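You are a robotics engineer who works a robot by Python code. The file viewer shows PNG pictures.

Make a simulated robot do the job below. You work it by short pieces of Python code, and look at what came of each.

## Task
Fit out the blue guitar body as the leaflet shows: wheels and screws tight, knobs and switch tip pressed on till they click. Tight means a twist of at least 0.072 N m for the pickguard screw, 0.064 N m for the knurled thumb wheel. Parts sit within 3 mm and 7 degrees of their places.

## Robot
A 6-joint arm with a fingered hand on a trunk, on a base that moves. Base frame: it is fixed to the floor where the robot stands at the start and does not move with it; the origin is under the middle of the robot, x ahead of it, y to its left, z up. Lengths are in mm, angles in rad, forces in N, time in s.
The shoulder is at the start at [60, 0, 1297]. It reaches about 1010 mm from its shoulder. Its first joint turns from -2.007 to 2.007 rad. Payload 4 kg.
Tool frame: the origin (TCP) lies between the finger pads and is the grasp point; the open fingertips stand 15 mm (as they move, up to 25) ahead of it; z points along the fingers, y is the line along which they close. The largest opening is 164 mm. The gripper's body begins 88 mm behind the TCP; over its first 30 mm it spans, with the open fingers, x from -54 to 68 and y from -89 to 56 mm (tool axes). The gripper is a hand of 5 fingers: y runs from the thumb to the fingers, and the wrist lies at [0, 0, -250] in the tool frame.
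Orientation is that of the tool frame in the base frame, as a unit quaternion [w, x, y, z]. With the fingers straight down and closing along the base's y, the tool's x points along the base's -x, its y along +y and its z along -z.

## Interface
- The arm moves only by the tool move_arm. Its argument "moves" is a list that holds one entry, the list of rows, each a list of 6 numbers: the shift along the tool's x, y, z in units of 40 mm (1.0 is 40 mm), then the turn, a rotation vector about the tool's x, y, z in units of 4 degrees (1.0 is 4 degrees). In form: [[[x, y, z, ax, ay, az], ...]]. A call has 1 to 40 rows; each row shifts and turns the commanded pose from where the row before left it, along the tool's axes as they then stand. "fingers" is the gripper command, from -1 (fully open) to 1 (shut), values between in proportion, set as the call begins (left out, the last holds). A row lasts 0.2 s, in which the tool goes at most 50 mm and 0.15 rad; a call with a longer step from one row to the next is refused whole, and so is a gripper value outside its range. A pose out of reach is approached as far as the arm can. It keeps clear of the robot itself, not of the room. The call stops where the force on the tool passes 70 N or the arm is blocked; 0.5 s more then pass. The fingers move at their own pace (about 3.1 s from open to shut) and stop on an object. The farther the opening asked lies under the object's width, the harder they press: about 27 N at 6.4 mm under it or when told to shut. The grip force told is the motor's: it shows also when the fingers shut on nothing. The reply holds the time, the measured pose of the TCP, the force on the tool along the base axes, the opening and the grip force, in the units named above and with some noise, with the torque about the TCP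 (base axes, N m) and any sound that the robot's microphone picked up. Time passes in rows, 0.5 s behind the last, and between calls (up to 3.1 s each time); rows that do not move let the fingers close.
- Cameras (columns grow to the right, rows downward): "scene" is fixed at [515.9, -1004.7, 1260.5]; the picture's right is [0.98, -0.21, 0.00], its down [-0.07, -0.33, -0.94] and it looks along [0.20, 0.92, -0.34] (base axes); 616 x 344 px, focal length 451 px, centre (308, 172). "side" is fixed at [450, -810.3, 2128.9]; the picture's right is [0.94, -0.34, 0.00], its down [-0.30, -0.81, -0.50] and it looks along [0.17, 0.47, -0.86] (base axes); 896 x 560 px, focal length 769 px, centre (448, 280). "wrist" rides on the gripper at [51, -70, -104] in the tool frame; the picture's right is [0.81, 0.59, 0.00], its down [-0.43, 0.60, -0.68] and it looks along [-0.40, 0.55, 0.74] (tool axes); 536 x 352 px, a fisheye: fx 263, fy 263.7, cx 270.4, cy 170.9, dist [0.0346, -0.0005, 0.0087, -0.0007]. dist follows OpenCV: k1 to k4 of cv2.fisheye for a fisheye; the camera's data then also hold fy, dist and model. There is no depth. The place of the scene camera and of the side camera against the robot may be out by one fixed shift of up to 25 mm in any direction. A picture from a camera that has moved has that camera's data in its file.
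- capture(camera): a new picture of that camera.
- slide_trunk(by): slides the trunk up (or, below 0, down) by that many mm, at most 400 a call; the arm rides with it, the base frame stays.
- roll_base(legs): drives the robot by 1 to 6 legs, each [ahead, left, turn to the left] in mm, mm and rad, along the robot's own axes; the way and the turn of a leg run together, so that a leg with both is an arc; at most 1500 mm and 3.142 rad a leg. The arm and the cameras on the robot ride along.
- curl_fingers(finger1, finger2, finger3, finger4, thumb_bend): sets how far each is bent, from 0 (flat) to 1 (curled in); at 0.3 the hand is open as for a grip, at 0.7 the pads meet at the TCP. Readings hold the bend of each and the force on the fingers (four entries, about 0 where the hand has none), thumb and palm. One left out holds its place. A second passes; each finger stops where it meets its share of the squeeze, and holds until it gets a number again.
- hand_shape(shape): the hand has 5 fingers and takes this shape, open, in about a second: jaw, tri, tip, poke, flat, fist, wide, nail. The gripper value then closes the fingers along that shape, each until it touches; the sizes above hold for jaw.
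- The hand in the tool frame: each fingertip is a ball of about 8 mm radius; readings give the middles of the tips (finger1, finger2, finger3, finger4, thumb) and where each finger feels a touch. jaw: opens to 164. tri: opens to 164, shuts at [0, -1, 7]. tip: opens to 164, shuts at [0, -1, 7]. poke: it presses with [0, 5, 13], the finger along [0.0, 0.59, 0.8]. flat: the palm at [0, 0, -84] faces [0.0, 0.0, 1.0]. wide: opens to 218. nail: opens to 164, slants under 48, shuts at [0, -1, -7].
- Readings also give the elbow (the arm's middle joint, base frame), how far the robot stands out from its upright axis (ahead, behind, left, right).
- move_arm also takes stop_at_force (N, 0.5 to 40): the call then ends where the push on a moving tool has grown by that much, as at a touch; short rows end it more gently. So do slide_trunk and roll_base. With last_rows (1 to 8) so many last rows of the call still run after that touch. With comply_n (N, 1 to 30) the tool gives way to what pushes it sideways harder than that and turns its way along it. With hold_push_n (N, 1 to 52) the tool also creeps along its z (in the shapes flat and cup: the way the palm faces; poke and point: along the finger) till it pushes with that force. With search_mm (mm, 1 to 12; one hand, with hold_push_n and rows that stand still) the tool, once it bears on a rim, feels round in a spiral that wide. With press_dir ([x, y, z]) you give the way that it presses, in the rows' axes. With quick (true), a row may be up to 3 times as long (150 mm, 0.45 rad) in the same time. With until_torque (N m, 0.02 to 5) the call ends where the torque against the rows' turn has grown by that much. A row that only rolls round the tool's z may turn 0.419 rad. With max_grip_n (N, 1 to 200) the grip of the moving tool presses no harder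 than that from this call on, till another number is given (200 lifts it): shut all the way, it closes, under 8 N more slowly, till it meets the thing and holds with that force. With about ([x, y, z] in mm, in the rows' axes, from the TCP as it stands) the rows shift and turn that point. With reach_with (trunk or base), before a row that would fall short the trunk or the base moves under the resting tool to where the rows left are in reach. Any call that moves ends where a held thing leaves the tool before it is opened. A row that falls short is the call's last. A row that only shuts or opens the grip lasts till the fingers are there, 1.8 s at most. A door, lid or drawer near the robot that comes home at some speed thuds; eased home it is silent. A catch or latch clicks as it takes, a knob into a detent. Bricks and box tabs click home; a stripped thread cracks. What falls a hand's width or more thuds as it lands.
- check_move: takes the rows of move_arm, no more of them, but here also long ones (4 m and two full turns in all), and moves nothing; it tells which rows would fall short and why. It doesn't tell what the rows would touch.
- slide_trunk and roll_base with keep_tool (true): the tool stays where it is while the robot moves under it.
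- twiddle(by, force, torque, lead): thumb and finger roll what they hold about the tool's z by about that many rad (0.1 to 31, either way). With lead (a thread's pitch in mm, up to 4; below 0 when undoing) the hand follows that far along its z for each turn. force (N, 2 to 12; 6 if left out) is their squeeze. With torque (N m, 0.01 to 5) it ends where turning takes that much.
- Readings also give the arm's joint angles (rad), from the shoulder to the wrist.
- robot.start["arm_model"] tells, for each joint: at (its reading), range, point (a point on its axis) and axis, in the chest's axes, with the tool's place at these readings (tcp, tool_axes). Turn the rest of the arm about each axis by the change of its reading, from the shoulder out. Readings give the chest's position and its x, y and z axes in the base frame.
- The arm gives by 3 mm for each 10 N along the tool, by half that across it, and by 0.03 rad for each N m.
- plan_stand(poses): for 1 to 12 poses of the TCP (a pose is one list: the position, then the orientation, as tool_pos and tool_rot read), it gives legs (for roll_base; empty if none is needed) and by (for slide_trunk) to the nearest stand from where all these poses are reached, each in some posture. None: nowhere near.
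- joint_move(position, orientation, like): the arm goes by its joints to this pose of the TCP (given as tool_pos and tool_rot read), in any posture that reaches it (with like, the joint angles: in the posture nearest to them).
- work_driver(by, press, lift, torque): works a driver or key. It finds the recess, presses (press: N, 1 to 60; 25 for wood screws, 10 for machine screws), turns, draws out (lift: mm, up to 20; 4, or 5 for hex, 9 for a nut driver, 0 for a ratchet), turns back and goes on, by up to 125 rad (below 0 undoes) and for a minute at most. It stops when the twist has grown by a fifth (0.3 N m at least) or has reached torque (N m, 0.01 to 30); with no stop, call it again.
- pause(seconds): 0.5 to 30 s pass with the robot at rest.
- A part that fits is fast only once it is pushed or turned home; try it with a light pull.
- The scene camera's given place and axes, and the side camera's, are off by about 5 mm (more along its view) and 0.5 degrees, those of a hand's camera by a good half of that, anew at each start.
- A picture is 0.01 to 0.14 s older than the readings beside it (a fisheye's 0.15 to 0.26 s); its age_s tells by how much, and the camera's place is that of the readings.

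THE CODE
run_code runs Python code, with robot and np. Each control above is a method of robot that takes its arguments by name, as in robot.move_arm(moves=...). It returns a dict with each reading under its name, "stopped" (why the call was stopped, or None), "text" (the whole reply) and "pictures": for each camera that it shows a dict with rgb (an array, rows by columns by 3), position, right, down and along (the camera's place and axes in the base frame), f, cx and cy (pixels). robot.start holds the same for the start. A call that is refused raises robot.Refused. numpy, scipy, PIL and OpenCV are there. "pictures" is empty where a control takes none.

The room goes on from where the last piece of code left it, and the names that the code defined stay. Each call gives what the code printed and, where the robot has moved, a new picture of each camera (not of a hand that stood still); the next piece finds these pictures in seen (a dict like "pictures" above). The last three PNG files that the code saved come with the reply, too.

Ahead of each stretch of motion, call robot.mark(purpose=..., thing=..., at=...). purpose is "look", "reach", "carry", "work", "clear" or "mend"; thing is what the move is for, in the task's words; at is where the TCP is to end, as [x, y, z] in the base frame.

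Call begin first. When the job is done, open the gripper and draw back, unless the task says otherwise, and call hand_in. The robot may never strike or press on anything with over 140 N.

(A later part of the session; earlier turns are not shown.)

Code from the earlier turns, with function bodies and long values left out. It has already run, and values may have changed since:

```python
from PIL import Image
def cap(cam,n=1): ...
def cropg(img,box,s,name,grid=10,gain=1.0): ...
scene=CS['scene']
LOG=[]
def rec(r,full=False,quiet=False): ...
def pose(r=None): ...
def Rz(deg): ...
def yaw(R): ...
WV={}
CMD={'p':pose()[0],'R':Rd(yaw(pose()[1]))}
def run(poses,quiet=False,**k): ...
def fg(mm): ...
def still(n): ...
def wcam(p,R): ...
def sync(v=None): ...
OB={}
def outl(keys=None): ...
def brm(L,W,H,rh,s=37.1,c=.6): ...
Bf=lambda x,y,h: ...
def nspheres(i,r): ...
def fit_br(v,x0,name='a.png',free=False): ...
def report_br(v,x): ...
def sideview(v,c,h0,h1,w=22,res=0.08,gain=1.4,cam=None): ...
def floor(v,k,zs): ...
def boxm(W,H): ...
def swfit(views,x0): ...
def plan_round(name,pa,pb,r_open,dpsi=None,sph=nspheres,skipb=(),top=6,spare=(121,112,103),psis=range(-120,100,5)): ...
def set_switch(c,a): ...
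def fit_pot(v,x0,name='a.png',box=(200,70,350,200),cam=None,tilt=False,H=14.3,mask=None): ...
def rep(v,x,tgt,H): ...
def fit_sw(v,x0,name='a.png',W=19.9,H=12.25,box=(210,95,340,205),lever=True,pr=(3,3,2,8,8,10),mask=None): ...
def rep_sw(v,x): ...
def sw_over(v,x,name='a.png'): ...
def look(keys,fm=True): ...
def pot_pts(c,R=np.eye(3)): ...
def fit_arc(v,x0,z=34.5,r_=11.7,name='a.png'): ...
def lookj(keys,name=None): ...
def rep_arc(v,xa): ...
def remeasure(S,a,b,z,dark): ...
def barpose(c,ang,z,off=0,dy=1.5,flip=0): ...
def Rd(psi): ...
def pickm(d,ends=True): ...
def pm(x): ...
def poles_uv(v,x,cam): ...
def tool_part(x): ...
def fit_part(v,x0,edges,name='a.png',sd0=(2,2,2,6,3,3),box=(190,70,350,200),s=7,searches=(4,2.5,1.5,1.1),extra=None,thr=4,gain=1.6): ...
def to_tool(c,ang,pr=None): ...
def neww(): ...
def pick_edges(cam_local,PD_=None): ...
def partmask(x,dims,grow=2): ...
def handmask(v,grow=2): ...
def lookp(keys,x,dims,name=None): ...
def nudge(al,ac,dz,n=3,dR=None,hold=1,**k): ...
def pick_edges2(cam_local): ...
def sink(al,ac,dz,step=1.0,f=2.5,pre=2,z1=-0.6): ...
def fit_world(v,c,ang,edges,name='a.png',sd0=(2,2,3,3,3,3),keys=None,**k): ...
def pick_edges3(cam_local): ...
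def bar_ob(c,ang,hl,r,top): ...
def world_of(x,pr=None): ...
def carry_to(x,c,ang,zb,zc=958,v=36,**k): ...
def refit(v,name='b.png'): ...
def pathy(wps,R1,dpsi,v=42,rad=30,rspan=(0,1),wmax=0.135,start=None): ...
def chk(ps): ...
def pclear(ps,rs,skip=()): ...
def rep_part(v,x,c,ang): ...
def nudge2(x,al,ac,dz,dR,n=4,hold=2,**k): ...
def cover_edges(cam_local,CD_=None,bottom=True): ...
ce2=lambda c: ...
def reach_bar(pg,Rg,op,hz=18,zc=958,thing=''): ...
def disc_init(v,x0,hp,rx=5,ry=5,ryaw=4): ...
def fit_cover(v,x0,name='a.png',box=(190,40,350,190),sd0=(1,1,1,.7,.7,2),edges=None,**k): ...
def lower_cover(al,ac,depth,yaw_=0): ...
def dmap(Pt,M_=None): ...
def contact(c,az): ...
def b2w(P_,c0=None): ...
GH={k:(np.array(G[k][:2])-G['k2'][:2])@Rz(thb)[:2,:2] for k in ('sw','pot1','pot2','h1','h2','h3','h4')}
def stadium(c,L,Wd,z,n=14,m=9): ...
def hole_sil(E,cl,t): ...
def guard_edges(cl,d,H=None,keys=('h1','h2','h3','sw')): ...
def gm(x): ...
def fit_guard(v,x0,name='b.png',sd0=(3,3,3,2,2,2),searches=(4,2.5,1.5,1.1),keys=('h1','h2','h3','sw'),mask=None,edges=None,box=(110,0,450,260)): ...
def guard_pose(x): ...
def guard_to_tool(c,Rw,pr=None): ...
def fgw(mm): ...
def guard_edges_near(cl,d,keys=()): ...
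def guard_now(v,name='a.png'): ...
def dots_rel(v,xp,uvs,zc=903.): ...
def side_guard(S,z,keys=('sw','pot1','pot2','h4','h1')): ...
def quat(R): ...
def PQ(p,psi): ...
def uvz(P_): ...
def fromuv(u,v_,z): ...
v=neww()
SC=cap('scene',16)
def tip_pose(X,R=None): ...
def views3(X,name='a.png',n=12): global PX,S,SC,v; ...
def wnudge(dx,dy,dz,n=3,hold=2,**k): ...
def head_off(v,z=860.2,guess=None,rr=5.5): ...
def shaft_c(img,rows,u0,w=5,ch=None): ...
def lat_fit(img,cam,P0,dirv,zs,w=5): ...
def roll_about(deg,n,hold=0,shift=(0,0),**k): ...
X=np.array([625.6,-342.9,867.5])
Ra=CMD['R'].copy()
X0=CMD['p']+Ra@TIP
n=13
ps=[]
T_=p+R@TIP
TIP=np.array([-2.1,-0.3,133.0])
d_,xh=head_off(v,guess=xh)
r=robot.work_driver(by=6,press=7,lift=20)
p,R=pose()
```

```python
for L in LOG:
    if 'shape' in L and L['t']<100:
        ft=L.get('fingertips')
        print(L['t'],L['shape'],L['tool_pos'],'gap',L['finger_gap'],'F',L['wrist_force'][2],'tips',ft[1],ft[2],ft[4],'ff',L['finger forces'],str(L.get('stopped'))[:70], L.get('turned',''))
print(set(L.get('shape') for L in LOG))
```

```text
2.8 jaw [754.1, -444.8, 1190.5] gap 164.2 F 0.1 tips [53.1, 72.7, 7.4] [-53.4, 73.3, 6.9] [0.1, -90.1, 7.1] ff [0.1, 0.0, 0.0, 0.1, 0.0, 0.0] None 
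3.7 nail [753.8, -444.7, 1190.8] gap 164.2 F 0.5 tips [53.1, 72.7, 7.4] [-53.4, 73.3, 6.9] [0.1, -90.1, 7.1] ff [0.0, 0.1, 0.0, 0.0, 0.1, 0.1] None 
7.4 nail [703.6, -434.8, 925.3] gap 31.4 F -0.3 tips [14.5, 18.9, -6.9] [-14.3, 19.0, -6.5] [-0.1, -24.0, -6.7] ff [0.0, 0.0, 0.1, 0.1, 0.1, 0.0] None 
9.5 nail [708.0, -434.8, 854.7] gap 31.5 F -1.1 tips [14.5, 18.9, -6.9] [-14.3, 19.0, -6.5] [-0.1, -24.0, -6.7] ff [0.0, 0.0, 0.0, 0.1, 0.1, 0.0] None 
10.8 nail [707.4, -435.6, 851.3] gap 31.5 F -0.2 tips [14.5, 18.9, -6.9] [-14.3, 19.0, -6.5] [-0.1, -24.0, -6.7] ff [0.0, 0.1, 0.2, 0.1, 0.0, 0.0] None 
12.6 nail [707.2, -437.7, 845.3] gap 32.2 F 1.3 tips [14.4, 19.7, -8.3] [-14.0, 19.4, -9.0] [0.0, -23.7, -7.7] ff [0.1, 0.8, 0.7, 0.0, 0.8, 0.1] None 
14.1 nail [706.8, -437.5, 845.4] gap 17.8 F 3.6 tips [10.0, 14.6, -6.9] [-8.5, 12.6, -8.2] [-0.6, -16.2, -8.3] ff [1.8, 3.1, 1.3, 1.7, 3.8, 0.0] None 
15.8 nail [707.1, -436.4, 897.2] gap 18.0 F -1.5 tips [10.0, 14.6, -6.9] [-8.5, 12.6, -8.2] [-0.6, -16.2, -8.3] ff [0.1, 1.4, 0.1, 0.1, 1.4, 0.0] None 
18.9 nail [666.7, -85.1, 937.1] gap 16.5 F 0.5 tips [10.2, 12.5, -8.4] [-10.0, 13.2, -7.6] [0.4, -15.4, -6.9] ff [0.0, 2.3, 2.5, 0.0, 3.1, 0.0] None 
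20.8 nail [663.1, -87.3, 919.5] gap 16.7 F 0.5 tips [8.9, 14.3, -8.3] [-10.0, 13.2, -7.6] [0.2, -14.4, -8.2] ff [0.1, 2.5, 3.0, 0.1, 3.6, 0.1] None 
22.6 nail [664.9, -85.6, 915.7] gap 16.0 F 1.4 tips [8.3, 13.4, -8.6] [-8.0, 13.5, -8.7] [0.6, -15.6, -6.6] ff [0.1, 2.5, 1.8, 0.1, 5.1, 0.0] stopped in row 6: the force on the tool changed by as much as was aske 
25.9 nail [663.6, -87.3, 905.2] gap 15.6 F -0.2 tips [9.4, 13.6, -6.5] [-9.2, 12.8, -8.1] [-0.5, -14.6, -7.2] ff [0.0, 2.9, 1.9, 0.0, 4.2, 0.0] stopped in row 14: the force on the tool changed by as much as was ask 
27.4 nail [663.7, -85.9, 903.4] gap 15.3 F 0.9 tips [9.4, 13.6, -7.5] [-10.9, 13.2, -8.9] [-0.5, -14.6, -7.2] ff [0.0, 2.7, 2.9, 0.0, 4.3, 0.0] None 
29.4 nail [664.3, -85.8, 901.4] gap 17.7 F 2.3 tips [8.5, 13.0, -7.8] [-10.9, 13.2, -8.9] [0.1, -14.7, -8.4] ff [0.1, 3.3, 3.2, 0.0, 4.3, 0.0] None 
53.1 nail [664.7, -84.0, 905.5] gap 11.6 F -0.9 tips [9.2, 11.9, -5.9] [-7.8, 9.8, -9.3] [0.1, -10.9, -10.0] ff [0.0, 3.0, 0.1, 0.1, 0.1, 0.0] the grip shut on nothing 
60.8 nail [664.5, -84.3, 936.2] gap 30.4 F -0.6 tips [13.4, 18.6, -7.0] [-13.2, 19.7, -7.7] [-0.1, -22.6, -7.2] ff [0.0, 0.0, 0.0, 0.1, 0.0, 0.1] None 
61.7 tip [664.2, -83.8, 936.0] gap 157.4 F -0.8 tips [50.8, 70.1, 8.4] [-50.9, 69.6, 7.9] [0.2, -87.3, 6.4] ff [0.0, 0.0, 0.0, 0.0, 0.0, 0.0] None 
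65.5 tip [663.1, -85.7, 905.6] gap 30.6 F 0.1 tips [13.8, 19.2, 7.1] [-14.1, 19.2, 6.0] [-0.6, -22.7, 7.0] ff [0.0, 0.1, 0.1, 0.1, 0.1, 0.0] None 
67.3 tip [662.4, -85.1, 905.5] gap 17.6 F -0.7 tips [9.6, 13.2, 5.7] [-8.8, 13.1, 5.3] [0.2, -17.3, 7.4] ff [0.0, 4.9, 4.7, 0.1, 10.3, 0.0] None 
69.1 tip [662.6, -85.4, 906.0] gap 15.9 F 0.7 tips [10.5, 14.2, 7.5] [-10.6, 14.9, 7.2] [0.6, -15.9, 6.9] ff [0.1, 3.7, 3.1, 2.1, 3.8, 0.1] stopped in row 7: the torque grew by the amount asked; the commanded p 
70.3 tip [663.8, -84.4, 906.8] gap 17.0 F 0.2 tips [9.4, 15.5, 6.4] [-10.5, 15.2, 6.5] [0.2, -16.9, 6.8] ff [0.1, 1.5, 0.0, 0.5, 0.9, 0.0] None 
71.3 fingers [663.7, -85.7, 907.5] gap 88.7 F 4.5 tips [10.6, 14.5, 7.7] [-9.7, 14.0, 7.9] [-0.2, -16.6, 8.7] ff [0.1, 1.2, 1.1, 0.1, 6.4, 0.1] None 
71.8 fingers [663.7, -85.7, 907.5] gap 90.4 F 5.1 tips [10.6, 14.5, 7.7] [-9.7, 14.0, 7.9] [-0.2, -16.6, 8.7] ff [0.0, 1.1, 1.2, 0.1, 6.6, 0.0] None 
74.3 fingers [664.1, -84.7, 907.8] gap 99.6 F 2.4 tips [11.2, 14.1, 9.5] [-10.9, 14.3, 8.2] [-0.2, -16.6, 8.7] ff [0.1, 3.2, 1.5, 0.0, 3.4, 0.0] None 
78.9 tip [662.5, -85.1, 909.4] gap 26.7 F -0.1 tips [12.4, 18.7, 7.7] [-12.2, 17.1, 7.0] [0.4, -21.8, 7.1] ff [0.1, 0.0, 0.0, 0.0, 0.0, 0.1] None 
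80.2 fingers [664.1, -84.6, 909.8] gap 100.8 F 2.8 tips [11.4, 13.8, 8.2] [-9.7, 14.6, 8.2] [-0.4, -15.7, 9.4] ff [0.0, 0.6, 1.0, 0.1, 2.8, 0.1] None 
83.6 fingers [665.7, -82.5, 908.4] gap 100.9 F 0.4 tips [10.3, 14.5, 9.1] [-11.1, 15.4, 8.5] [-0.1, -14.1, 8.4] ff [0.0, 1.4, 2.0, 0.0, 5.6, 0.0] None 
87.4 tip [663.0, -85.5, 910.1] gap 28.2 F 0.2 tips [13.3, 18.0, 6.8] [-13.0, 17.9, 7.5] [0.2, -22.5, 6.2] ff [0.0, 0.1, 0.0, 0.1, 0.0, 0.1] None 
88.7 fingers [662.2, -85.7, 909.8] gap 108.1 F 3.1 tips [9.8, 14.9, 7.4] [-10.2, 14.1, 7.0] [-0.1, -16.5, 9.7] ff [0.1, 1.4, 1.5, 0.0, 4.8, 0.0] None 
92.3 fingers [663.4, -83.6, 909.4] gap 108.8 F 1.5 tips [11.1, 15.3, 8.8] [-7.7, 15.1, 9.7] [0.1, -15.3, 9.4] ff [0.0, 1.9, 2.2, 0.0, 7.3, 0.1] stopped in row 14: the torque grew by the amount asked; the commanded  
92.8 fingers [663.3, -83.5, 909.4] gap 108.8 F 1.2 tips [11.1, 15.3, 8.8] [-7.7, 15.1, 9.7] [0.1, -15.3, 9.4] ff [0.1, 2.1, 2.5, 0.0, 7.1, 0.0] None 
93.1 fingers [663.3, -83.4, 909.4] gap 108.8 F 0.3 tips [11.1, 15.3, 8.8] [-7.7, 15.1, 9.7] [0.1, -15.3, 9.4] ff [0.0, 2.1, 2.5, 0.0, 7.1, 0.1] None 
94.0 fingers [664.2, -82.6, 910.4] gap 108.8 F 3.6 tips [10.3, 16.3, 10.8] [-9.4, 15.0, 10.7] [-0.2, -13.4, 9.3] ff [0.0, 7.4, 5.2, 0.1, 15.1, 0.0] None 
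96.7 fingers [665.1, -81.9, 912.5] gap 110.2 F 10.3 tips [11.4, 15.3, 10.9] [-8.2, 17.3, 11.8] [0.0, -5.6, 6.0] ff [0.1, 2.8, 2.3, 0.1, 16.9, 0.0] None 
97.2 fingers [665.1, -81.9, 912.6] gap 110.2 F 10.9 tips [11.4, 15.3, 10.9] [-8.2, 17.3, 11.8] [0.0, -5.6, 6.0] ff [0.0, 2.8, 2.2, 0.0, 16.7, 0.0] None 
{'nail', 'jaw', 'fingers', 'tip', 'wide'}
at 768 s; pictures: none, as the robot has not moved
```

```python
for L in LOG:
    if 50<L['t']<56 or 100<L['t']<200:
        ft=L.get('fingertips')
        if 'text' in L and (L['t']<56 or 'roll' in L['text']): print(L['text'][-500:])
        print(L['t'],L['shape'],L['tool_pos'],'gap',L['finger_gap'],'F',L['wrist_force'][2],'Tz',L['wrist_torque'][2],'tips',ft[1],ft[2],ft[4],'ff',L['finger forces'],str(L.get('stopped'))[:60])
Image.fromarray(np.clip(WV['w5']['f32']*1.3,0,255).astype(np.uint8)).resize((1072,704),Image.BICUBIC).save('a.png')
Image.fromarray(np.clip(WV['w7']['f32']*1.3,0,255).astype(np.uint8)).resize((1072,704),Image.BICUBIC).save('b.png')
```

```text
rolled: 3.264
strokes: 4
stopped: the grip shut on nothing
53.1 nail [664.7, -84.0, 905.5] gap 11.6 F -0.9 Tz 0.0 tips [9.2, 11.9, -5.9] [-7.8, 9.8, -9.3] [0.1, -10.9, -10.0] ff [0.0, 3.0, 0.1, 0.1, 0.1, 0.0] the grip shut on nothing
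100.9 tip [664.0, -85.3, 907.9] gap 27.7 F -0.2 Tz 0.05 tips [12.3, 18.2, 6.5] [-12.7, 17.5, 6.3] [0.4, -22.5, 7.3] ff [0.0, 0.0, 0.1, 0.0, 0.0, 0.0] None
101.4 tip [663.8, -85.9, 907.0] gap 27.7 F 0.6 Tz 0.01 tips [12.3, 18.2, 6.5] [-12.7, 17.5, 6.3] [0.4, -22.5, 7.3] ff [0.0, 0.1, 0.0, 0.0, 0.1, 0.0] None
102.9 tip [664.7, -86.1, 905.0] gap 18.1 F -0.6 Tz -0.06 tips [10.1, 13.9, 6.2] [-10.0, 13.1, 5.8] [-0.2, -15.0, 6.4] ff [0.0, 7.3, 7.7, 0.0, 10.4, 0.1] None
105.2 tip [662.9, -85.7, 904.9] gap 18.1 F 0.3 Tz 0.12 tips [12.0, 12.0, 6.4] [-8.1, 13.3, 5.4] [-0.2, -15.0, 6.4] ff [0.0, 8.4, 6.6, 0.0, 10.8, 0.0] stopped in row 8: the torque grew by the amount asked; the c
107.3 tip [661.9, -86.3, 920.4] gap 29.1 F -0.3 Tz 0.0 tips [13.5, 18.1, 6.2] [-12.2, 18.0, 5.3] [1.4, -21.7, 5.3] ff [0.0, 0.1, 0.0, 0.1, 0.0, 0.0] None
110.8 tip [818.9, -406.2, 903.4] gap 29.6 F -0.9 Tz 0.02 tips [13.5, 18.1, 6.2] [-13.6, 18.2, 6.4] [1.4, -21.7, 5.3] ff [0.1, 0.0, 0.1, 0.0, 0.0, 0.1] None
114.2 tip [821.1, -404.2, 862.6] gap 27.2 F 1.2 Tz 0.02 tips [12.6, 17.2, 7.3] [-13.6, 18.2, 6.4] [-0.8, -21.2, 5.5] ff [0.0, 0.6, 0.1, 0.5, 0.2, 0.0] stopped in row 11: the force on the tool changed by as much 
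115.1 tip [818.0, -407.4, 861.6] gap 27.2 F -1.3 Tz -0.02 tips [12.6, 16.4, 7.3] [-13.6, 18.2, 6.4] [0.6, -21.5, 7.4] ff [0.0, 0.1, 0.0, 0.0, 0.1, 0.0] None
116.4 fingers [818.1, -407.4, 861.8] gap 104.4 F 0.5 Tz -0.03 tips [9.7, 14.5, 7.1] [-9.8, 14.1, 6.9] [0.2, -15.1, 7.0] ff [0.0, 0.7, 0.3, 0.2, 0.6, 0.0] None
117.5 fingers [820.1, -407.0, 863.8] gap 105.0 F 2.5 Tz 0.0 tips [9.9, 14.0, 8.0] [-8.7, 12.9, 7.0] [0.1, -12.6, 8.0] ff [0.0, 1.1, 1.1, 0.0, 3.5, 0.0] None
120.6 tip [820.8, -406.8, 860.9] gap 24.3 F 5.6 Tz -0.01 tips [10.7, 14.4, 5.3] [-9.3, 14.1, 5.4] [-0.7, -17.7, 5.5] ff [0.0, 1.2, 1.9, 0.0, 1.5, 0.0] None
121.8 fingers [819.9, -405.4, 860.6] gap 93.1 F 9.7 Tz 0.03 tips [9.8, 13.9, 6.7] [-9.5, 12.1, 5.8] [-0.3, -15.8, 5.8] ff [0.0, 2.2, 2.2, 0.1, 6.1, 0.0] None
122.3 fingers [820.0, -405.4, 860.7] gap 93.1 F 9.1 Tz 0.02 tips [10.5, 13.3, 6.5] [-9.5, 12.1, 5.8] [-0.3, -15.8, 5.8] ff [0.1, 2.1, 2.2, 0.1, 6.0, 0.0] None
123.6 fingers [819.5, -405.1, 864.6] gap 96.6 F 0.7 Tz -0.03 tips [10.5, 13.3, 6.5] [-9.5, 12.1, 5.8] [-0.3, -15.8, 5.8] ff [0.1, 0.0, 0.0, 0.1, 0.1, 0.0] stopped in row 5: the held thing left the tool; the commande
125.0 fingers [819.6, -406.2, 904.7] gap 100.1 F -0.1 Tz -0.01 tips [10.5, 13.3, 6.5] [-9.5, 12.1, 5.8] [-0.3, -15.8, 5.8] ff [0.1, 0.0, 0.0, 0.1, 0.0, 0.1] None
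125.9 nail [819.7, -406.1, 904.6] gap 153.2 F 1.3 Tz 0.02 tips [51.6, 70.6, 7.9] [-49.6, 67.7, 9.3] [0.2, -86.1, 8.1] ff [0.0, 0.0, 0.1, 0.0, 0.0, 0.1] None
129.8 nail [823.1, -404.4, 858.7] gap 29.8 F 0.5 Tz -0.07 tips [12.4, 19.3, -7.2] [-13.0, 19.1, -7.0] [0.3, -23.1, -6.9] ff [0.0, 0.0, 0.0, 0.1, 0.0, 0.0] None
132.1 nail [822.2, -406.7, 847.0] gap 29.9 F 0.7 Tz 0.02 tips [13.0, 18.8, -8.1] [-13.3, 18.5, -7.3] [0.2, -22.9, -8.3] ff [0.0, 0.1, 0.1, 0.0, 0.3, 0.0] stopped in row 9: the force on the tool changed by as much a
134.3 nail [821.7, -405.6, 848.4] gap 16.7 F 6.5 Tz -0.01 tips [9.1, 13.1, -7.9] [-8.5, 13.0, -7.3] [0.0, -16.1, -8.2] ff [3.5, 2.3, 2.0, 2.9, 3.1, 0.0] None
135.8 nail [821.2, -406.8, 896.8] gap 16.7 F 0.0 Tz 0.0 tips [9.1, 13.1, -7.9] [-8.5, 13.0, -7.3] [0.0, -16.1, -8.2] ff [0.1, 2.3, 2.0, 0.0, 3.0, 0.1] None
139.5 nail [736.5, -67.5, 917.0] gap 15.3 F -0.3 Tz 0.02 tips [9.1, 13.1, -7.9] [-9.1, 12.9, -6.3] [-0.3, -14.6, -7.1] ff [0.0, 2.6, 2.0, 0.0, 2.8, 0.0] None
141.8 nail [734.8, -67.5, 914.8] gap 15.4 F 0.4 Tz 0.02 tips [9.0, 13.9, -8.6] [-8.8, 13.1, -7.9] [-0.3, -14.6, -7.1] ff [0.0, 3.1, 2.0, 0.1, 2.7, 0.1] stopped in row 9: the force on the tool changed by as much a
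145.8 nail [735.1, -66.5, 901.3] gap 17.1 F 0.0 Tz -0.01 tips [9.8, 13.8, -7.8] [-8.8, 13.1, -7.9] [0.0, -15.1, -7.3] ff [0.0, 3.7, 2.0, 0.1, 3.0, 0.0] stopped in row 16: the force on the tool changed by as much 
148.2 nail [735.2, -66.0, 934.5] gap 29.6 F 0.2 Tz 0.01 tips [12.6, 18.2, -7.5] [-13.0, 18.5, -7.6] [-0.3, -23.0, -7.9] ff [0.0, 0.1, 0.0, 0.0, 0.0, 0.0] None
149.1 tip [735.6, -66.3, 933.9] gap 157.2 F -0.5 Tz 0.02 tips [51.6, 71.9, 6.8] [-52.8, 71.6, 6.6] [0.3, -88.9, 7.3] ff [0.1, 0.1, 0.0, 0.1, 0.0, 0.0] None
153.0 tip [736.9, -66.1, 908.2] gap 26.4 F 0.5 Tz 0.0 tips [13.4, 18.8, 6.9] [-13.2, 18.4, 6.1] [-0.6, -21.2, 7.4] ff [0.1, 0.0, 0.0, 0.0, 0.1, 0.0] None
153.5 tip [735.6, -66.2, 910.1] gap 26.4 F -0.3 Tz -0.01 tips [13.4, 18.8, 6.9] [-13.2, 18.4, 6.1] [-0.6, -21.2, 7.4] ff [0.0, 0.0, 0.0, 0.0, 0.1, 0.1] None
154.8 fingers [736.9, -67.6, 908.7] gap 100.4 F 1.6 Tz -0.02 tips [11.4, 15.2, 7.7] [-10.1, 16.0, 8.1] [0.4, -16.1, 8.8] ff [0.0, 0.3, 1.0, 0.0, 2.8, 0.0] None
158.2 fingers [736.3, -65.2, 908.2] gap 101.9 F 0.7 Tz 0.0 tips [10.8, 15.0, 8.4] [-11.1, 16.2, 9.8] [-0.1, -13.6, 8.9] ff [0.1, 1.3, 1.2, 0.1, 6.9, 0.1] None
163.0 tip [735.2, -65.9, 908.3] gap 27.8 F 0.2 Tz 0.06 tips [12.0, 17.9, 5.9] [-13.7, 17.2, 7.0] [-0.4, -21.7, 6.0] ff [0.0, 0.0, 0.0, 0.1, 0.0, 0.0] None
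164.3 fingers [735.7, -65.9, 908.8] gap 101.3 F 1.5 Tz 0.0 tips [11.0, 13.4, 6.4] [-11.1, 15.0, 7.7] [0.0, -15.7, 7.9] ff [0.1, 0.9, 1.0, 0.1, 2.7, 0.0] None
167.7 fingers [737.3, -65.0, 908.2] gap 102.3 F 0.3 Tz 0.02 tips [11.1, 14.9, 7.6] [-10.5, 16.4, 8.3] [0.8, -12.9, 8.6] ff [0.0, 1.2, 1.6, 0.0, 6.7, 0.1] None
171.4 tip [734.6, -68.1, 909.0] gap 27.0 F -0.2 Tz 0.01 tips [12.8, 17.1, 6.5] [-12.7, 17.8, 7.3] [-0.3, -21.8, 6.5] ff [0.1, 0.0, 0.0, 0.0, 0.1, 0.1] None
172.7 fingers [735.5, -67.7, 909.1] gap 101.6 F 1.8 Tz 0.01 tips [9.9, 14.0, 8.2] [-11.1, 14.9, 8.4] [-0.1, -16.6, 7.6] ff [0.1, 1.4, 1.0, 0.0, 3.8, 0.0] None
176.1 fingers [735.8, -66.5, 909.0] gap 102.2 F 1.6 Tz 0.01 tips [11.5, 14.2, 9.0] [-11.2, 15.3, 8.8] [0.0, -14.4, 8.5] ff [0.0, 2.1, 2.6, 0.0, 8.4, 0.0] None
180.1 tip [735.5, -66.6, 909.3] gap 27.4 F 0.0 Tz -0.01 tips [13.9, 18.3, 7.8] [-13.3, 18.0, 6.6] [0.1, -21.8, 7.0] ff [0.0, 0.1, 0.0, 0.0, 0.0, 0.1] None
181.3 fingers [735.5, -65.9, 908.3] gap 101.7 F 0.6 Tz 0.0 tips [9.9, 13.3, 8.2] [-11.0, 13.7, 8.6] [-0.8, -16.0, 7.7] ff [0.1, 1.1, 1.2, 0.1, 3.7, 0.0] None
184.9 fingers [737.6, -65.6, 907.3] gap 102.3 F 0.8 Tz 0.04 tips [10.3, 15.3, 9.7] [-9.8, 15.5, 8.7] [-0.1, -14.7, 8.1] ff [0.0, 0.9, 3.3, 0.0, 8.7, 0.0] None
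188.7 tip [735.0, -66.6, 906.8] gap 28.1 F -0.5 Tz -0.01 tips [12.4, 17.5, 6.9] [-14.1, 18.7, 6.3] [0.2, -21.7, 6.1] ff [0.0, 0.1, 0.0, 0.0, 0.0, 0.0] None
189.0 tip [733.7, -66.0, 907.4] gap 28.1 F 0.3 Tz 0.0 tips [12.4, 17.5, 6.9] [-14.1, 18.7, 6.3] [0.2, -21.7, 6.1] ff [0.0, 0.1, 0.1, 0.1, 0.1, 0.0] None
190.5 tip [735.0, -67.8, 906.0] gap 16.8 F 0.7 Tz 0.04 tips [10.1, 13.2, 6.6] [-8.9, 13.2, 6.1] [0.4, -16.5, 5.9] ff [0.0, 8.9, 6.6, 0.0, 10.8, 0.0] None
196.9 tip [737.3, -69.7, 905.4] gap 15.7 F -0.7 Tz 0.09 tips [8.2, 13.8, 6.9] [-7.2, 11.8, 6.2] [0.3, -16.0, 7.2] ff [0.0, 7.3, 5.0, 0.0, 12.9, 0.1] stopped in row 20: the torque grew by the amount asked; the 
197.4 tip [737.5, -69.7, 905.3] gap 15.8 F 0.4 Tz 0.12 tips [8.1, 13.6, 6.6] [-7.2, 11.8, 6.2] [0.3, -16.0, 7.2] ff [0.0, 7.9, 4.4, 0.0, 13.8, 0.0] None
197.9 tip [737.5, -69.9, 905.4] gap 16.4 F -0.1 Tz 0.05 tips [9.4, 14.1, 5.0] [-8.2, 11.0, 5.8] [0.3, -16.0, 7.2] ff [0.0, 7.9, 3.6, 0.1, 12.9, 0.0] None
198.4 tip [737.4, -70.2, 905.4] gap 16.2 F -0.6 Tz 0.04 tips [10.1, 14.3, 6.8] [-10.1, 8.4, 4.5] [-0.1, -16.1, 6.4] ff [0.0, 8.8, 3.4, 0.1, 12.7, 0.0] None
198.9 tip [737.0, -68.3, 905.0] gap 16.9 F 0.0 Tz -0.01 tips [10.1, 14.3, 6.8] [-8.6, 9.7, 4.7] [-0.1, -16.1, 6.4] ff [0.0, 9.4, 3.6, 0.0, 12.5, 0.1] None
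199.7 tip [736.8, -68.1, 905.0] gap 17.1 F -0.2 Tz -0.02 tips [10.1, 14.3, 6.8] [-9.2, 10.0, 4.8] [-0.1, -16.1, 6.4] ff [0.1, 9.6, 3.9, 0.0, 12.9, 0.0] None
at 768 s; pictures: a.png, b.png
```

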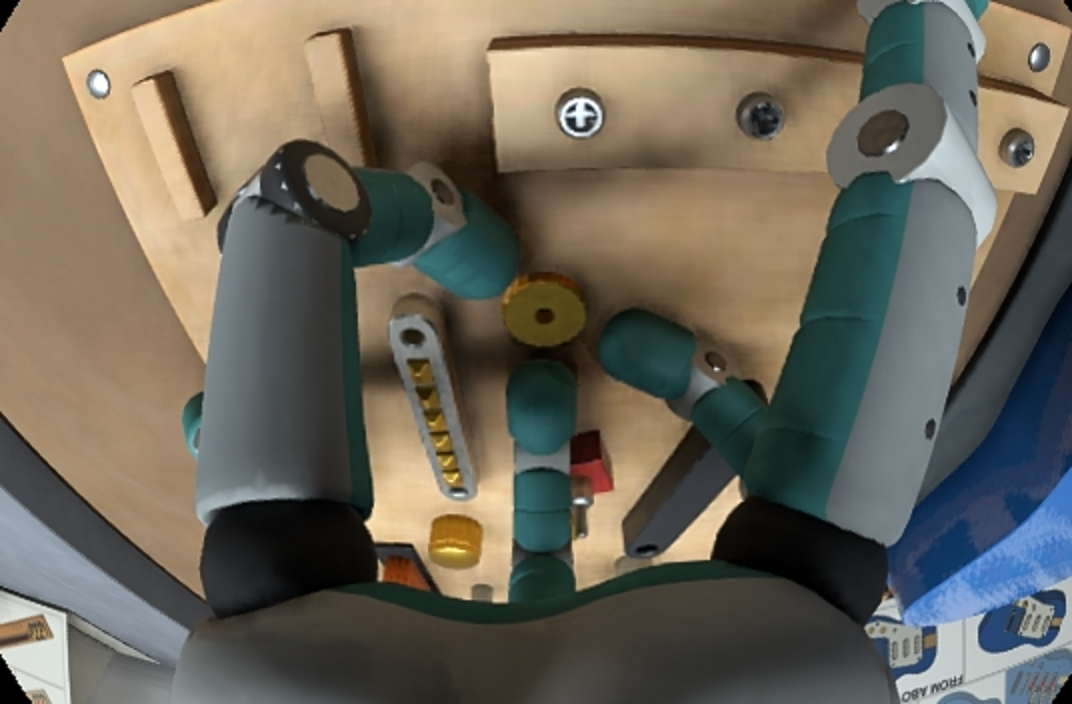

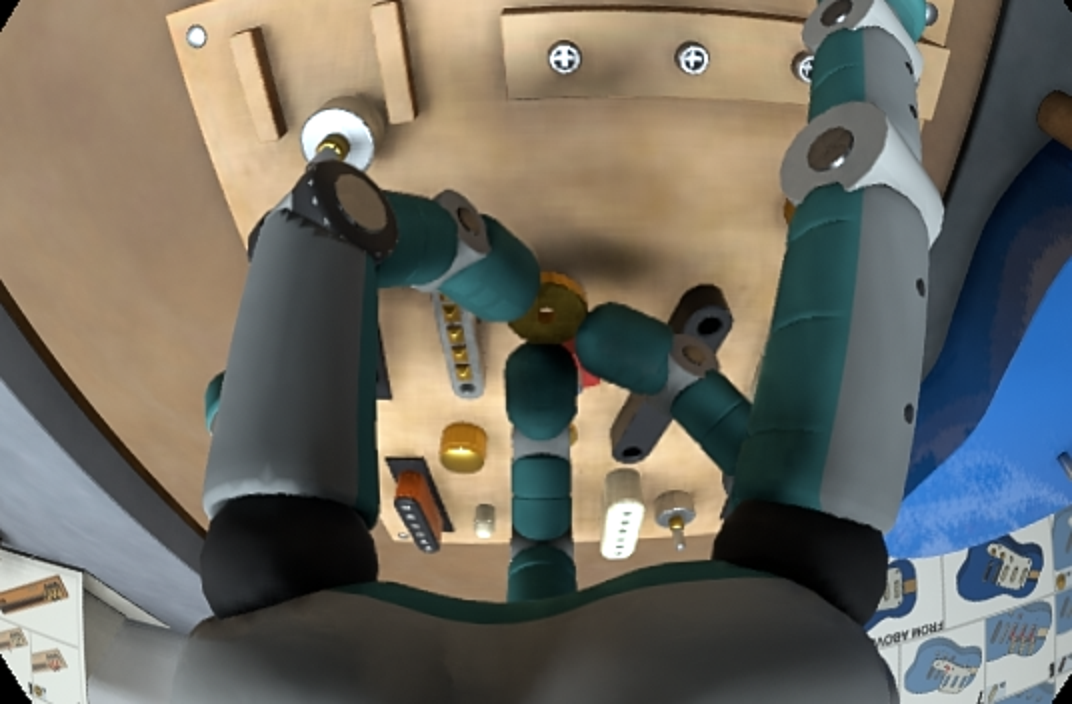

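```python
robot.mark(purpose='carry',thing='electric screwdriver',at=[1135.7,-351.3,1056.0])
r=robot.roll_base(legs=[[203.5,-192.6,0]]); rec(r); sync(); print(r['robot x, y, heading'])
Rb=Rd(36.5)
tgt=np.array([1135.7,-351.3,1058.0])
p0=CMD['p']
ps=pathy([p0+0.45*(tgt-p0)+[0,0,30],tgt+[-25,-12,12],tgt],Rb,36.5-yaw(CMD['R']))
print(len(ps)); chk(ps)
```

```text
{'t': 770.2, 'tool_pos': [861.2, -488.9, 1035.6], 'tool_rot': [-0.002, 0.872, 0.489, 0.018], 'wrist_force': [-0.7, 0.4, -3.3], 'wrist_torque': [0.0, -0.03, -0.02], 'finger_gap': 40.8, 'finger_force': 27.2, 'stopped': None}
   >> ['touch: [[20.8, -3.4, 3.9], [6.7, 18.1, 3.0], [-4.1, 17.9, 3.0], [-21.8, -3.8, 6.6], [0.2, -25.9, 6.8]]']
[378.9, -294.9, 0.247]
21
every row is in reach
fingertips at the last pose, as now bent (base frame): [[1120.0, -370.0, 1051.0], [1118.0, -339.0, 1053.0], [1129.0, -331.0, 1054.0], [1162.0, -339.0, 1050.0], [1155.0, -375.0, 1049.0]]
at 770 s; pictures: scene, wrist, side
```

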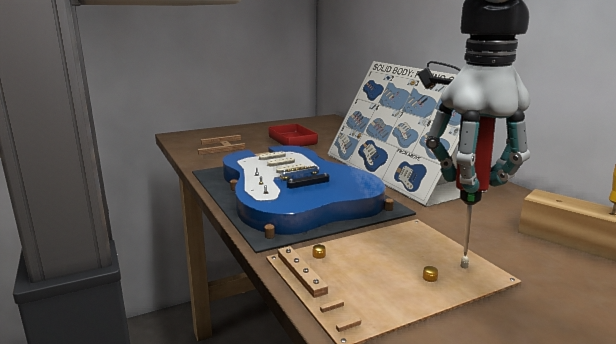

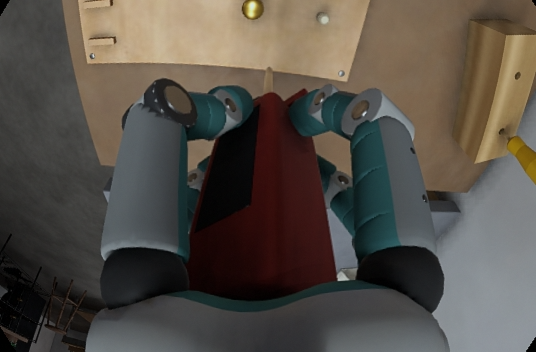

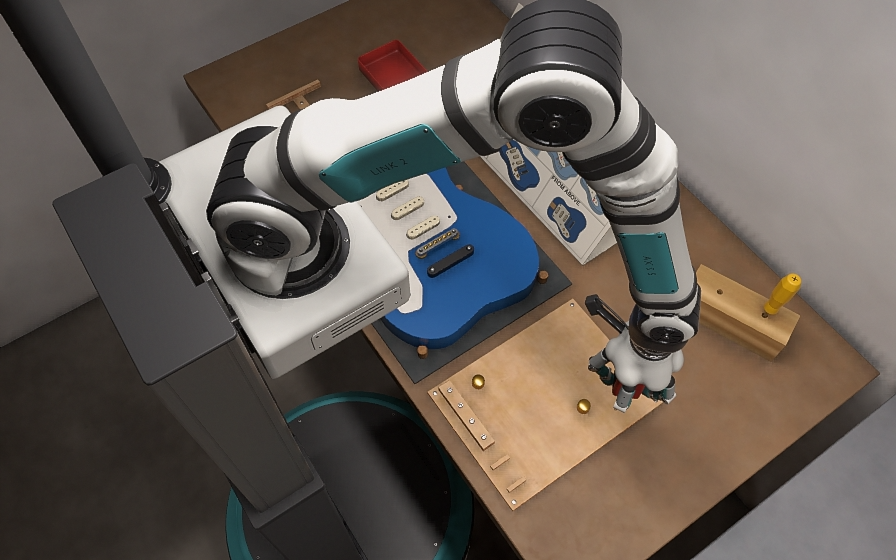

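```python
q=cap('scene',30); cropg(q['f32'],(445,170,495,275),7,'c.png',grid=10,gain=1.5)
r=run(ps+[ps[-1]])
p,R=pose(); print('tip',p+R@TIP)
v=neww()
Image.fromarray(np.hstack([cropg(WV[k]['f32'],(250,44,286,90),12,None,grid=5,gain=1.2) for k in ('w155',v)])).save('a.png')
```

```text
{'t': 774.8, 'tool_pos': [1137.9, -353.0, 1057.6], 'tool_rot': [0.003, -0.313, 0.95, 0.001], 'wrist_force': [0.6, 0.0, -2.9], 'wrist_torque': [0.02, 0.04, -0.01], 'finger_gap': 40.8, 'finger_force': 27.1, 'stopped': None}
   >> ['touch: [[20.4, -4.3, 5.6], [7.6, 18.1, 3.4], [-4.5, 17.4, 3.8], [-22.0, -4.2, 6.0], [-0.3, -24.8, 7.3]]', "joints allow a turn about the tool's z of: [5.236, -0.698]"]
   err [ 2.2 -1.7 -0.4] [ 0.22 -0.29 -0.03] tips [[25.2, -4.4, 4.7], [8.1, 21.9, 2.8], [-5.7, 21.8, 1.8], [-27.5, -3.9, 6.8], [0.0, -28.9, 6.5]] ff [22.5, 21.4, 21.4, 23.7, 30.1, 5.1]
tip [1140.44 -351.49  924.62]
at 775 s; pictures: scene, wrist, side, c.png, a.png
```

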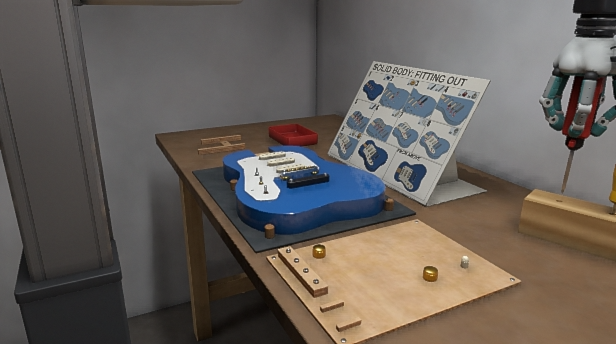

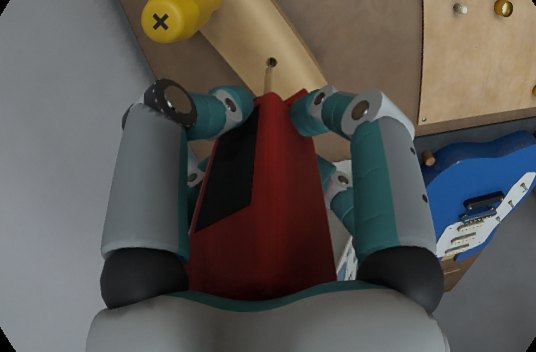

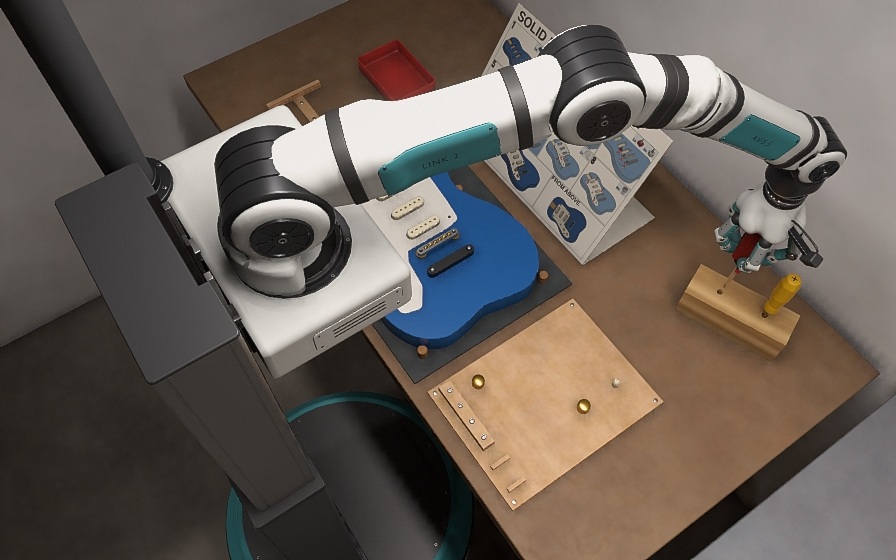

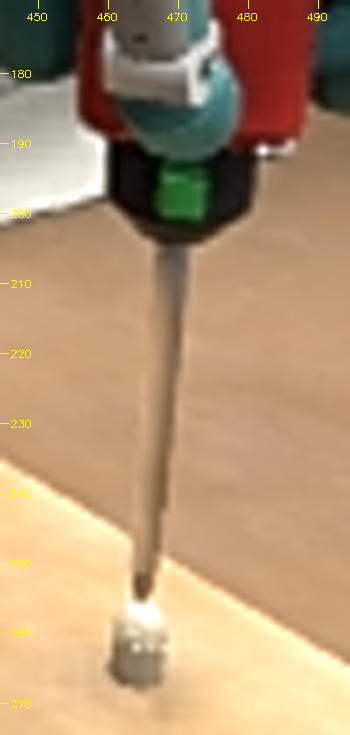

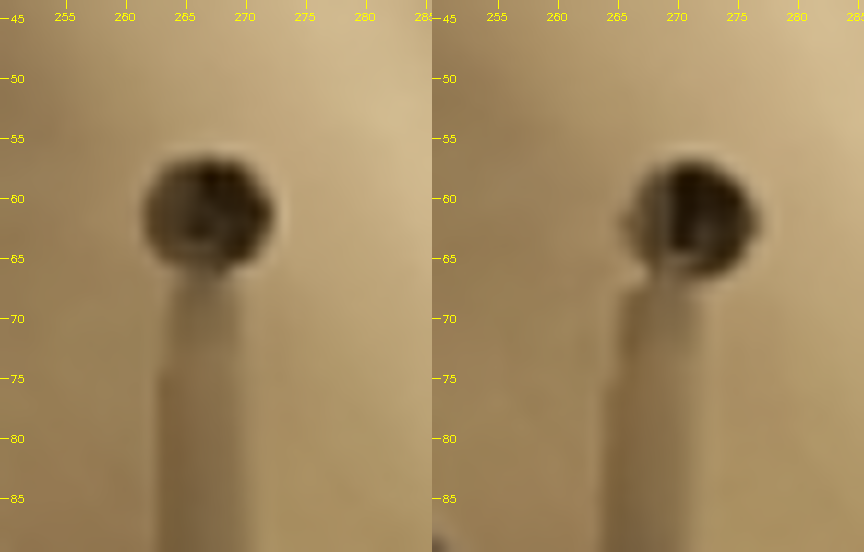

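```python
cw=wcam(p,R); d=cw.ray(np.array([271.2,61.9])); H=cw.c+d*(909.5-cw.c[2])/d[2]; T_=p+R@TIP
print('hole',H,'tip',T_)
dl=H[:2]-T_[:2]; lag=(p-CMD['p'])[:2]; dl=dl+0.4*lag; print(dl)
c0=CMD['p'].copy()
zs=[3,6,9,12,15,18,22,27,32,37,42,47,52,57,62,67,71,74,76.5,78.5,80,81,82,83,84]
ps=[(c0+np.r_[dl*min(1,(i+1)/3),-z],Rb) for i,z in enumerate(zs)]
r=run(ps,stop_at_force=4)
p,R=pose(); print('tip',p+R@TIP)
```

```text
hole [1137.87 -351.48  909.5 ] tip [1140.44 -351.49  924.62]
[-1.69 -0.67]
{'t': 779.3, 'tool_pos': [1135.6, -352.1, 980.8], 'tool_rot': [0.0, -0.314, 0.95, 0.001], 'wrist_force': [-0.6, 1.0, -3.9], 'wrist_torque': [0.01, 0.04, -0.02], 'finger_gap': 40.8, 'finger_force': 26.6, 'stopped': "stopped in row 20: the force on the tool changed by as much as was asked; the commanded pose now lies on the row's line, as far along as the tool got"}
   >> ['touch: [[20.2, -4.1, 5.0], [6.3, 17.4, 3.2], [-4.1, 18.2, 3.3], [-21.9, -3.6, 5.9], [0.2, -24.6, 6.8]]', "joints allow a turn about the tool's z of: [5.236, -0.698]", "stopped in row 20: the force on the tool changed by as much as was asked; the commanded pose now lies on the row's line, as far along as the tool got"]
   err [0. 0. 0.] [0.11 0.04 0.08] tips [[25.2, -4.4, 4.7], [7.4, 22.1, 3.5], [-5.7, 21.8, 1.8], [-27.5, -3.9, 6.8], [0.0, -28.9, 6.5]] ff [22.5, 21.7, 22.0, 23.7, 29.3, 4.7]
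tip [1137.38 -350.84  847.8 ]
at 779 s; pictures: scene, wrist, side
```

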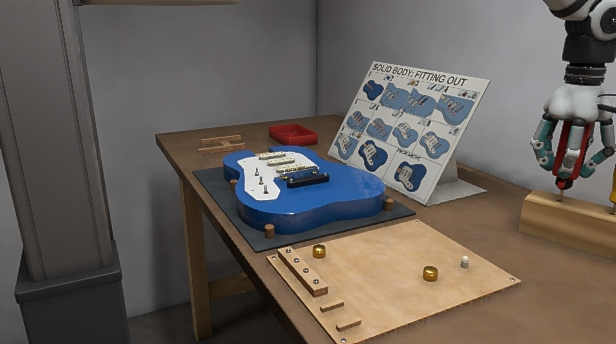

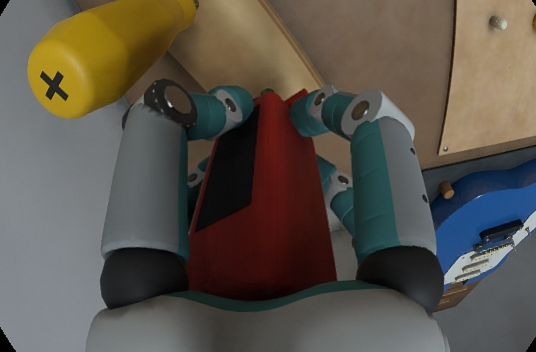

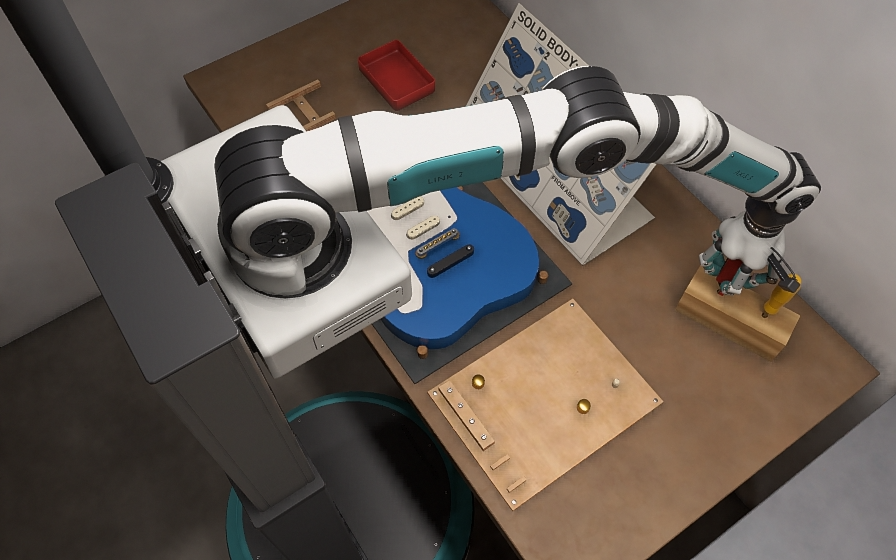

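```python
CMD['R']=Rb
robot.mark(purpose='clear',thing='electric screwdriver',at=[1135.6,-352.1,1105.0])
r=wnudge(0,0,-2.0,n=2,hold=0)
r=run(still(4),fingers=fg(62))
v=neww()
Image.fromarray(np.clip(WV[v]['f32']*1.3,0,255).astype(np.uint8)).resize((1072,704),Image.BICUBIC).save('a.png')
```

```text
{'t': 779.7, 'tool_pos': [1135.6, -352.1, 980.9], 'tool_rot': [0.0, -0.314, 0.95, 0.001], 'wrist_force': [-1.4, 1.3, -2.9], 'wrist_torque': [0.07, 0.05, 0.0], 'finger_gap': 40.8, 'finger_force': 26.7, 'stopped': None}
   >> ['touch: [[19.8, -3.6, 4.7], [7.4, 17.6, 3.0], [-4.5, 17.7, 2.6], [-21.8, -4.1, 6.4], [-0.7, -24.6, 7.3]]', "joints allow a turn about the tool's z of: [5.236, -0.698]"]
   err [0.  0.  2.1] [0.11 0.04 0.08] tips [[25.2, -4.4, 4.7], [7.4, 22.1, 3.5], [-5.7, 21.8, 1.8], [-27.5, -3.9, 6.8], [0.0, -28.9, 6.5]] ff [22.6, 21.9, 22.2, 23.9, 29.2, 4.9]
{'t': 781.7, 'tool_pos': [1135.5, -352.5, 980.9], 'tool_rot': [0.001, -0.314, 0.95, 0.0], 'wrist_force': [-0.4, -0.2, 0.0], 'wrist_torque': [0.02, -0.03, -0.02], 'finger_gap': 61.5, 'finger_force': 0.1, 'stopped': None}
   >> ['mean force: [-0.37, 0.55, -0.74]', "joints allow a turn about the tool's z of: [5.236, -0.698]"]
   err [-0.1 -0.4  2.1] [ 0.04 -0.11  0.08] tips [[36.7, -10.9, 6.9], [21.7, 32.0, 6.0], [-23.3, 30.6, 7.7], [-36.3, -11.5, 5.9], [-0.4, -40.7, 6.7]] ff [0.1, 0.0, 0.0, 0.0, 0.0, 0.1]
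at 782 s; pictures: scene, wrist, side, a.png
```

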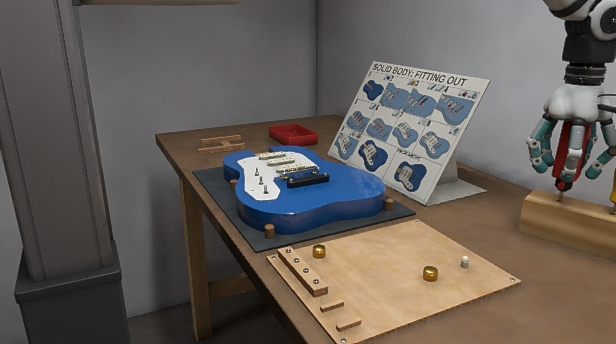

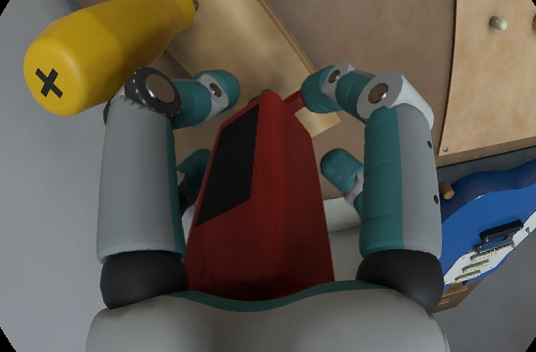

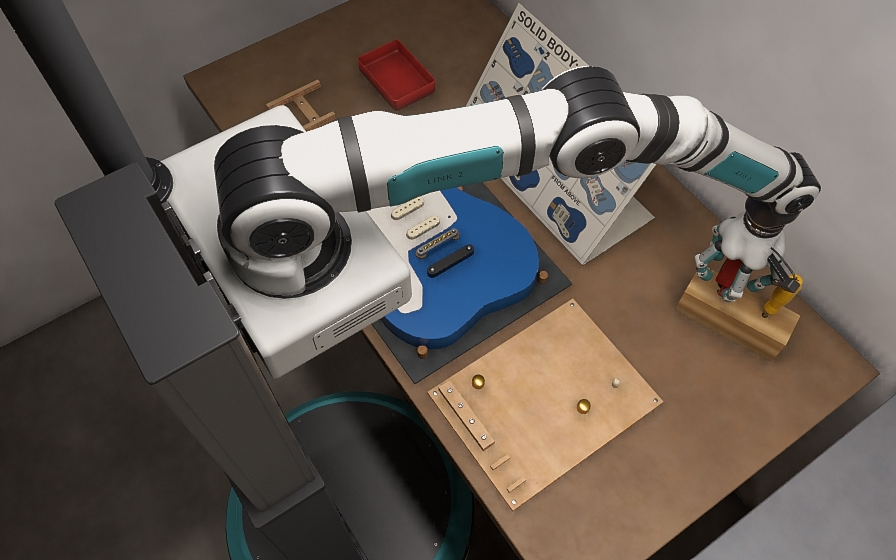

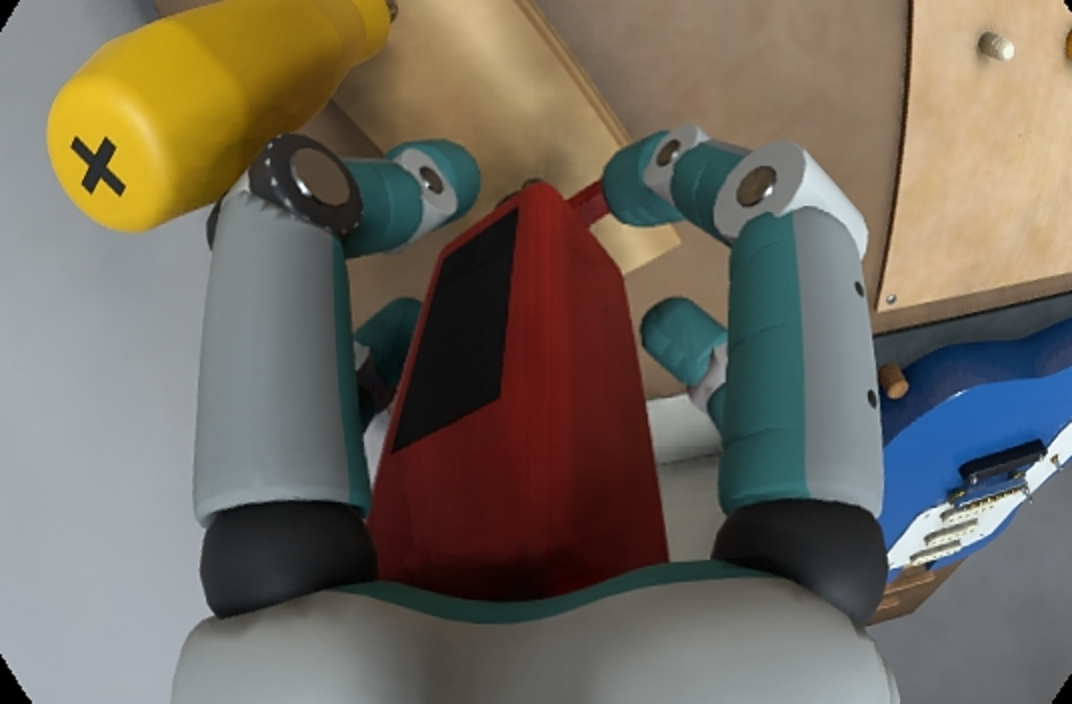

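```python
for k in OB: print(k,[(np.round(o[0]).tolist(),np.round(o[1]).tolist(),o[2],o[3]) for o in OB[k]][:4],len(OB[k]))
HS={k:np.r_[b2w(GH[k])[:2],892.4] for k in GH if str(k).startswith('h')} if hasattr(GH,'keys') else None
print(HS)
```

```text
knobN [([679.0, -345.0], [679.0, -345.0], 11.5, 864)] 1
knobF [([833.0, -449.0], [833.0, -449.0], 11.5, 864)] 1
tip [([905.0, -429.0], [905.0, -429.0], 6, 861), ([905.0, -429.0], [905.0, -429.0], 4.5, 863.3)] 2
strip [([624.0, -337.0], [652.0, -448.0], 13, 861.5)] 1
rails [([646.0, -492.0], [678.0, -484.0], 4.5, 852), ([658.0, -537.0], [689.0, -529.0], 4.5, 852)] 2
pegs [([606.0, -257.0], [606.0, -257.0], 9, 868), ([870.0, -189.0], [870.0, -189.0], 9, 868)] 2
body [([645.0, -170.0], [645.0, -170.0], 89, 890.1), ([650.0, -165.0], [790.0, -150.0], 73, 890.1), ([650.0, -165.0], [620.0, 60.0], 70, 890.1)] 3
post1 [([664.0, -86.0], [664.0, -86.0], 2.3, 913.2), ([664.0, -86.0], [664.0, -86.0], 10.8, 901.3)] 2
post2 [([736.0, -67.0], [736.0, -67.0], 2.3, 913.2), ([736.0, -67.0], [736.0, -67.0], 10.8, 901.3)] 2
stud1 [([670.0, -129.0], [670.0, -129.0], 3.3, 908.2)] 1
stud2 [([750.0, -108.0], [750.0, -108.0], 3.3, 908.2)] 1
tailp [([670.0, -129.0], [750.0, -108.0], 10, 904)] 1
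bridgep [([664.0, -86.0], [736.0, -67.0], 7, 915)] 1
pot1p [([610.0, -103.0], [610.0, -103.0], 4.5, 896.5), ([610.0, -103.0], [610.0, -103.0], 4, 910)] 2
swp [([607.0, -46.0], [607.0, -46.0], 4.6, 899.5), ([607.0, -46.0], [607.0, -46.0], 2.5, 913)] 2
pot2p [([613.0, -156.0], [613.0, -156.0], 4, 911)] 1
pk3 [([663.0, -36.0], [712.0, -24.0], 10.3, 901.5)] 1
pk2 [([649.0, 16.0], [699.0, 29.0], 10.3, 901.5)] 1
pk1 [([636.0, 68.0], [685.0, 81.0], 10.3, 901.5)] 1
yel [([1191.0, -416.0], [1191.0, -416.0], 12.5, np.float64(1033.2033643351874)), ([1191.0, -416.0], [1191.0, -416.0], 14.5, np.float64(1021.2033643351874))] 2
{'h1': array([589.96,  60.56, 892.4 ]), 'h2': array([715.76,  96.96, 892.4 ]), 'h3': array([743.25, -23.03, 892.4 ]), 'h4': array([ 587.54, -133.78,  892.4 ])}
at 782 s; pictures: none, as the robot has not moved
```

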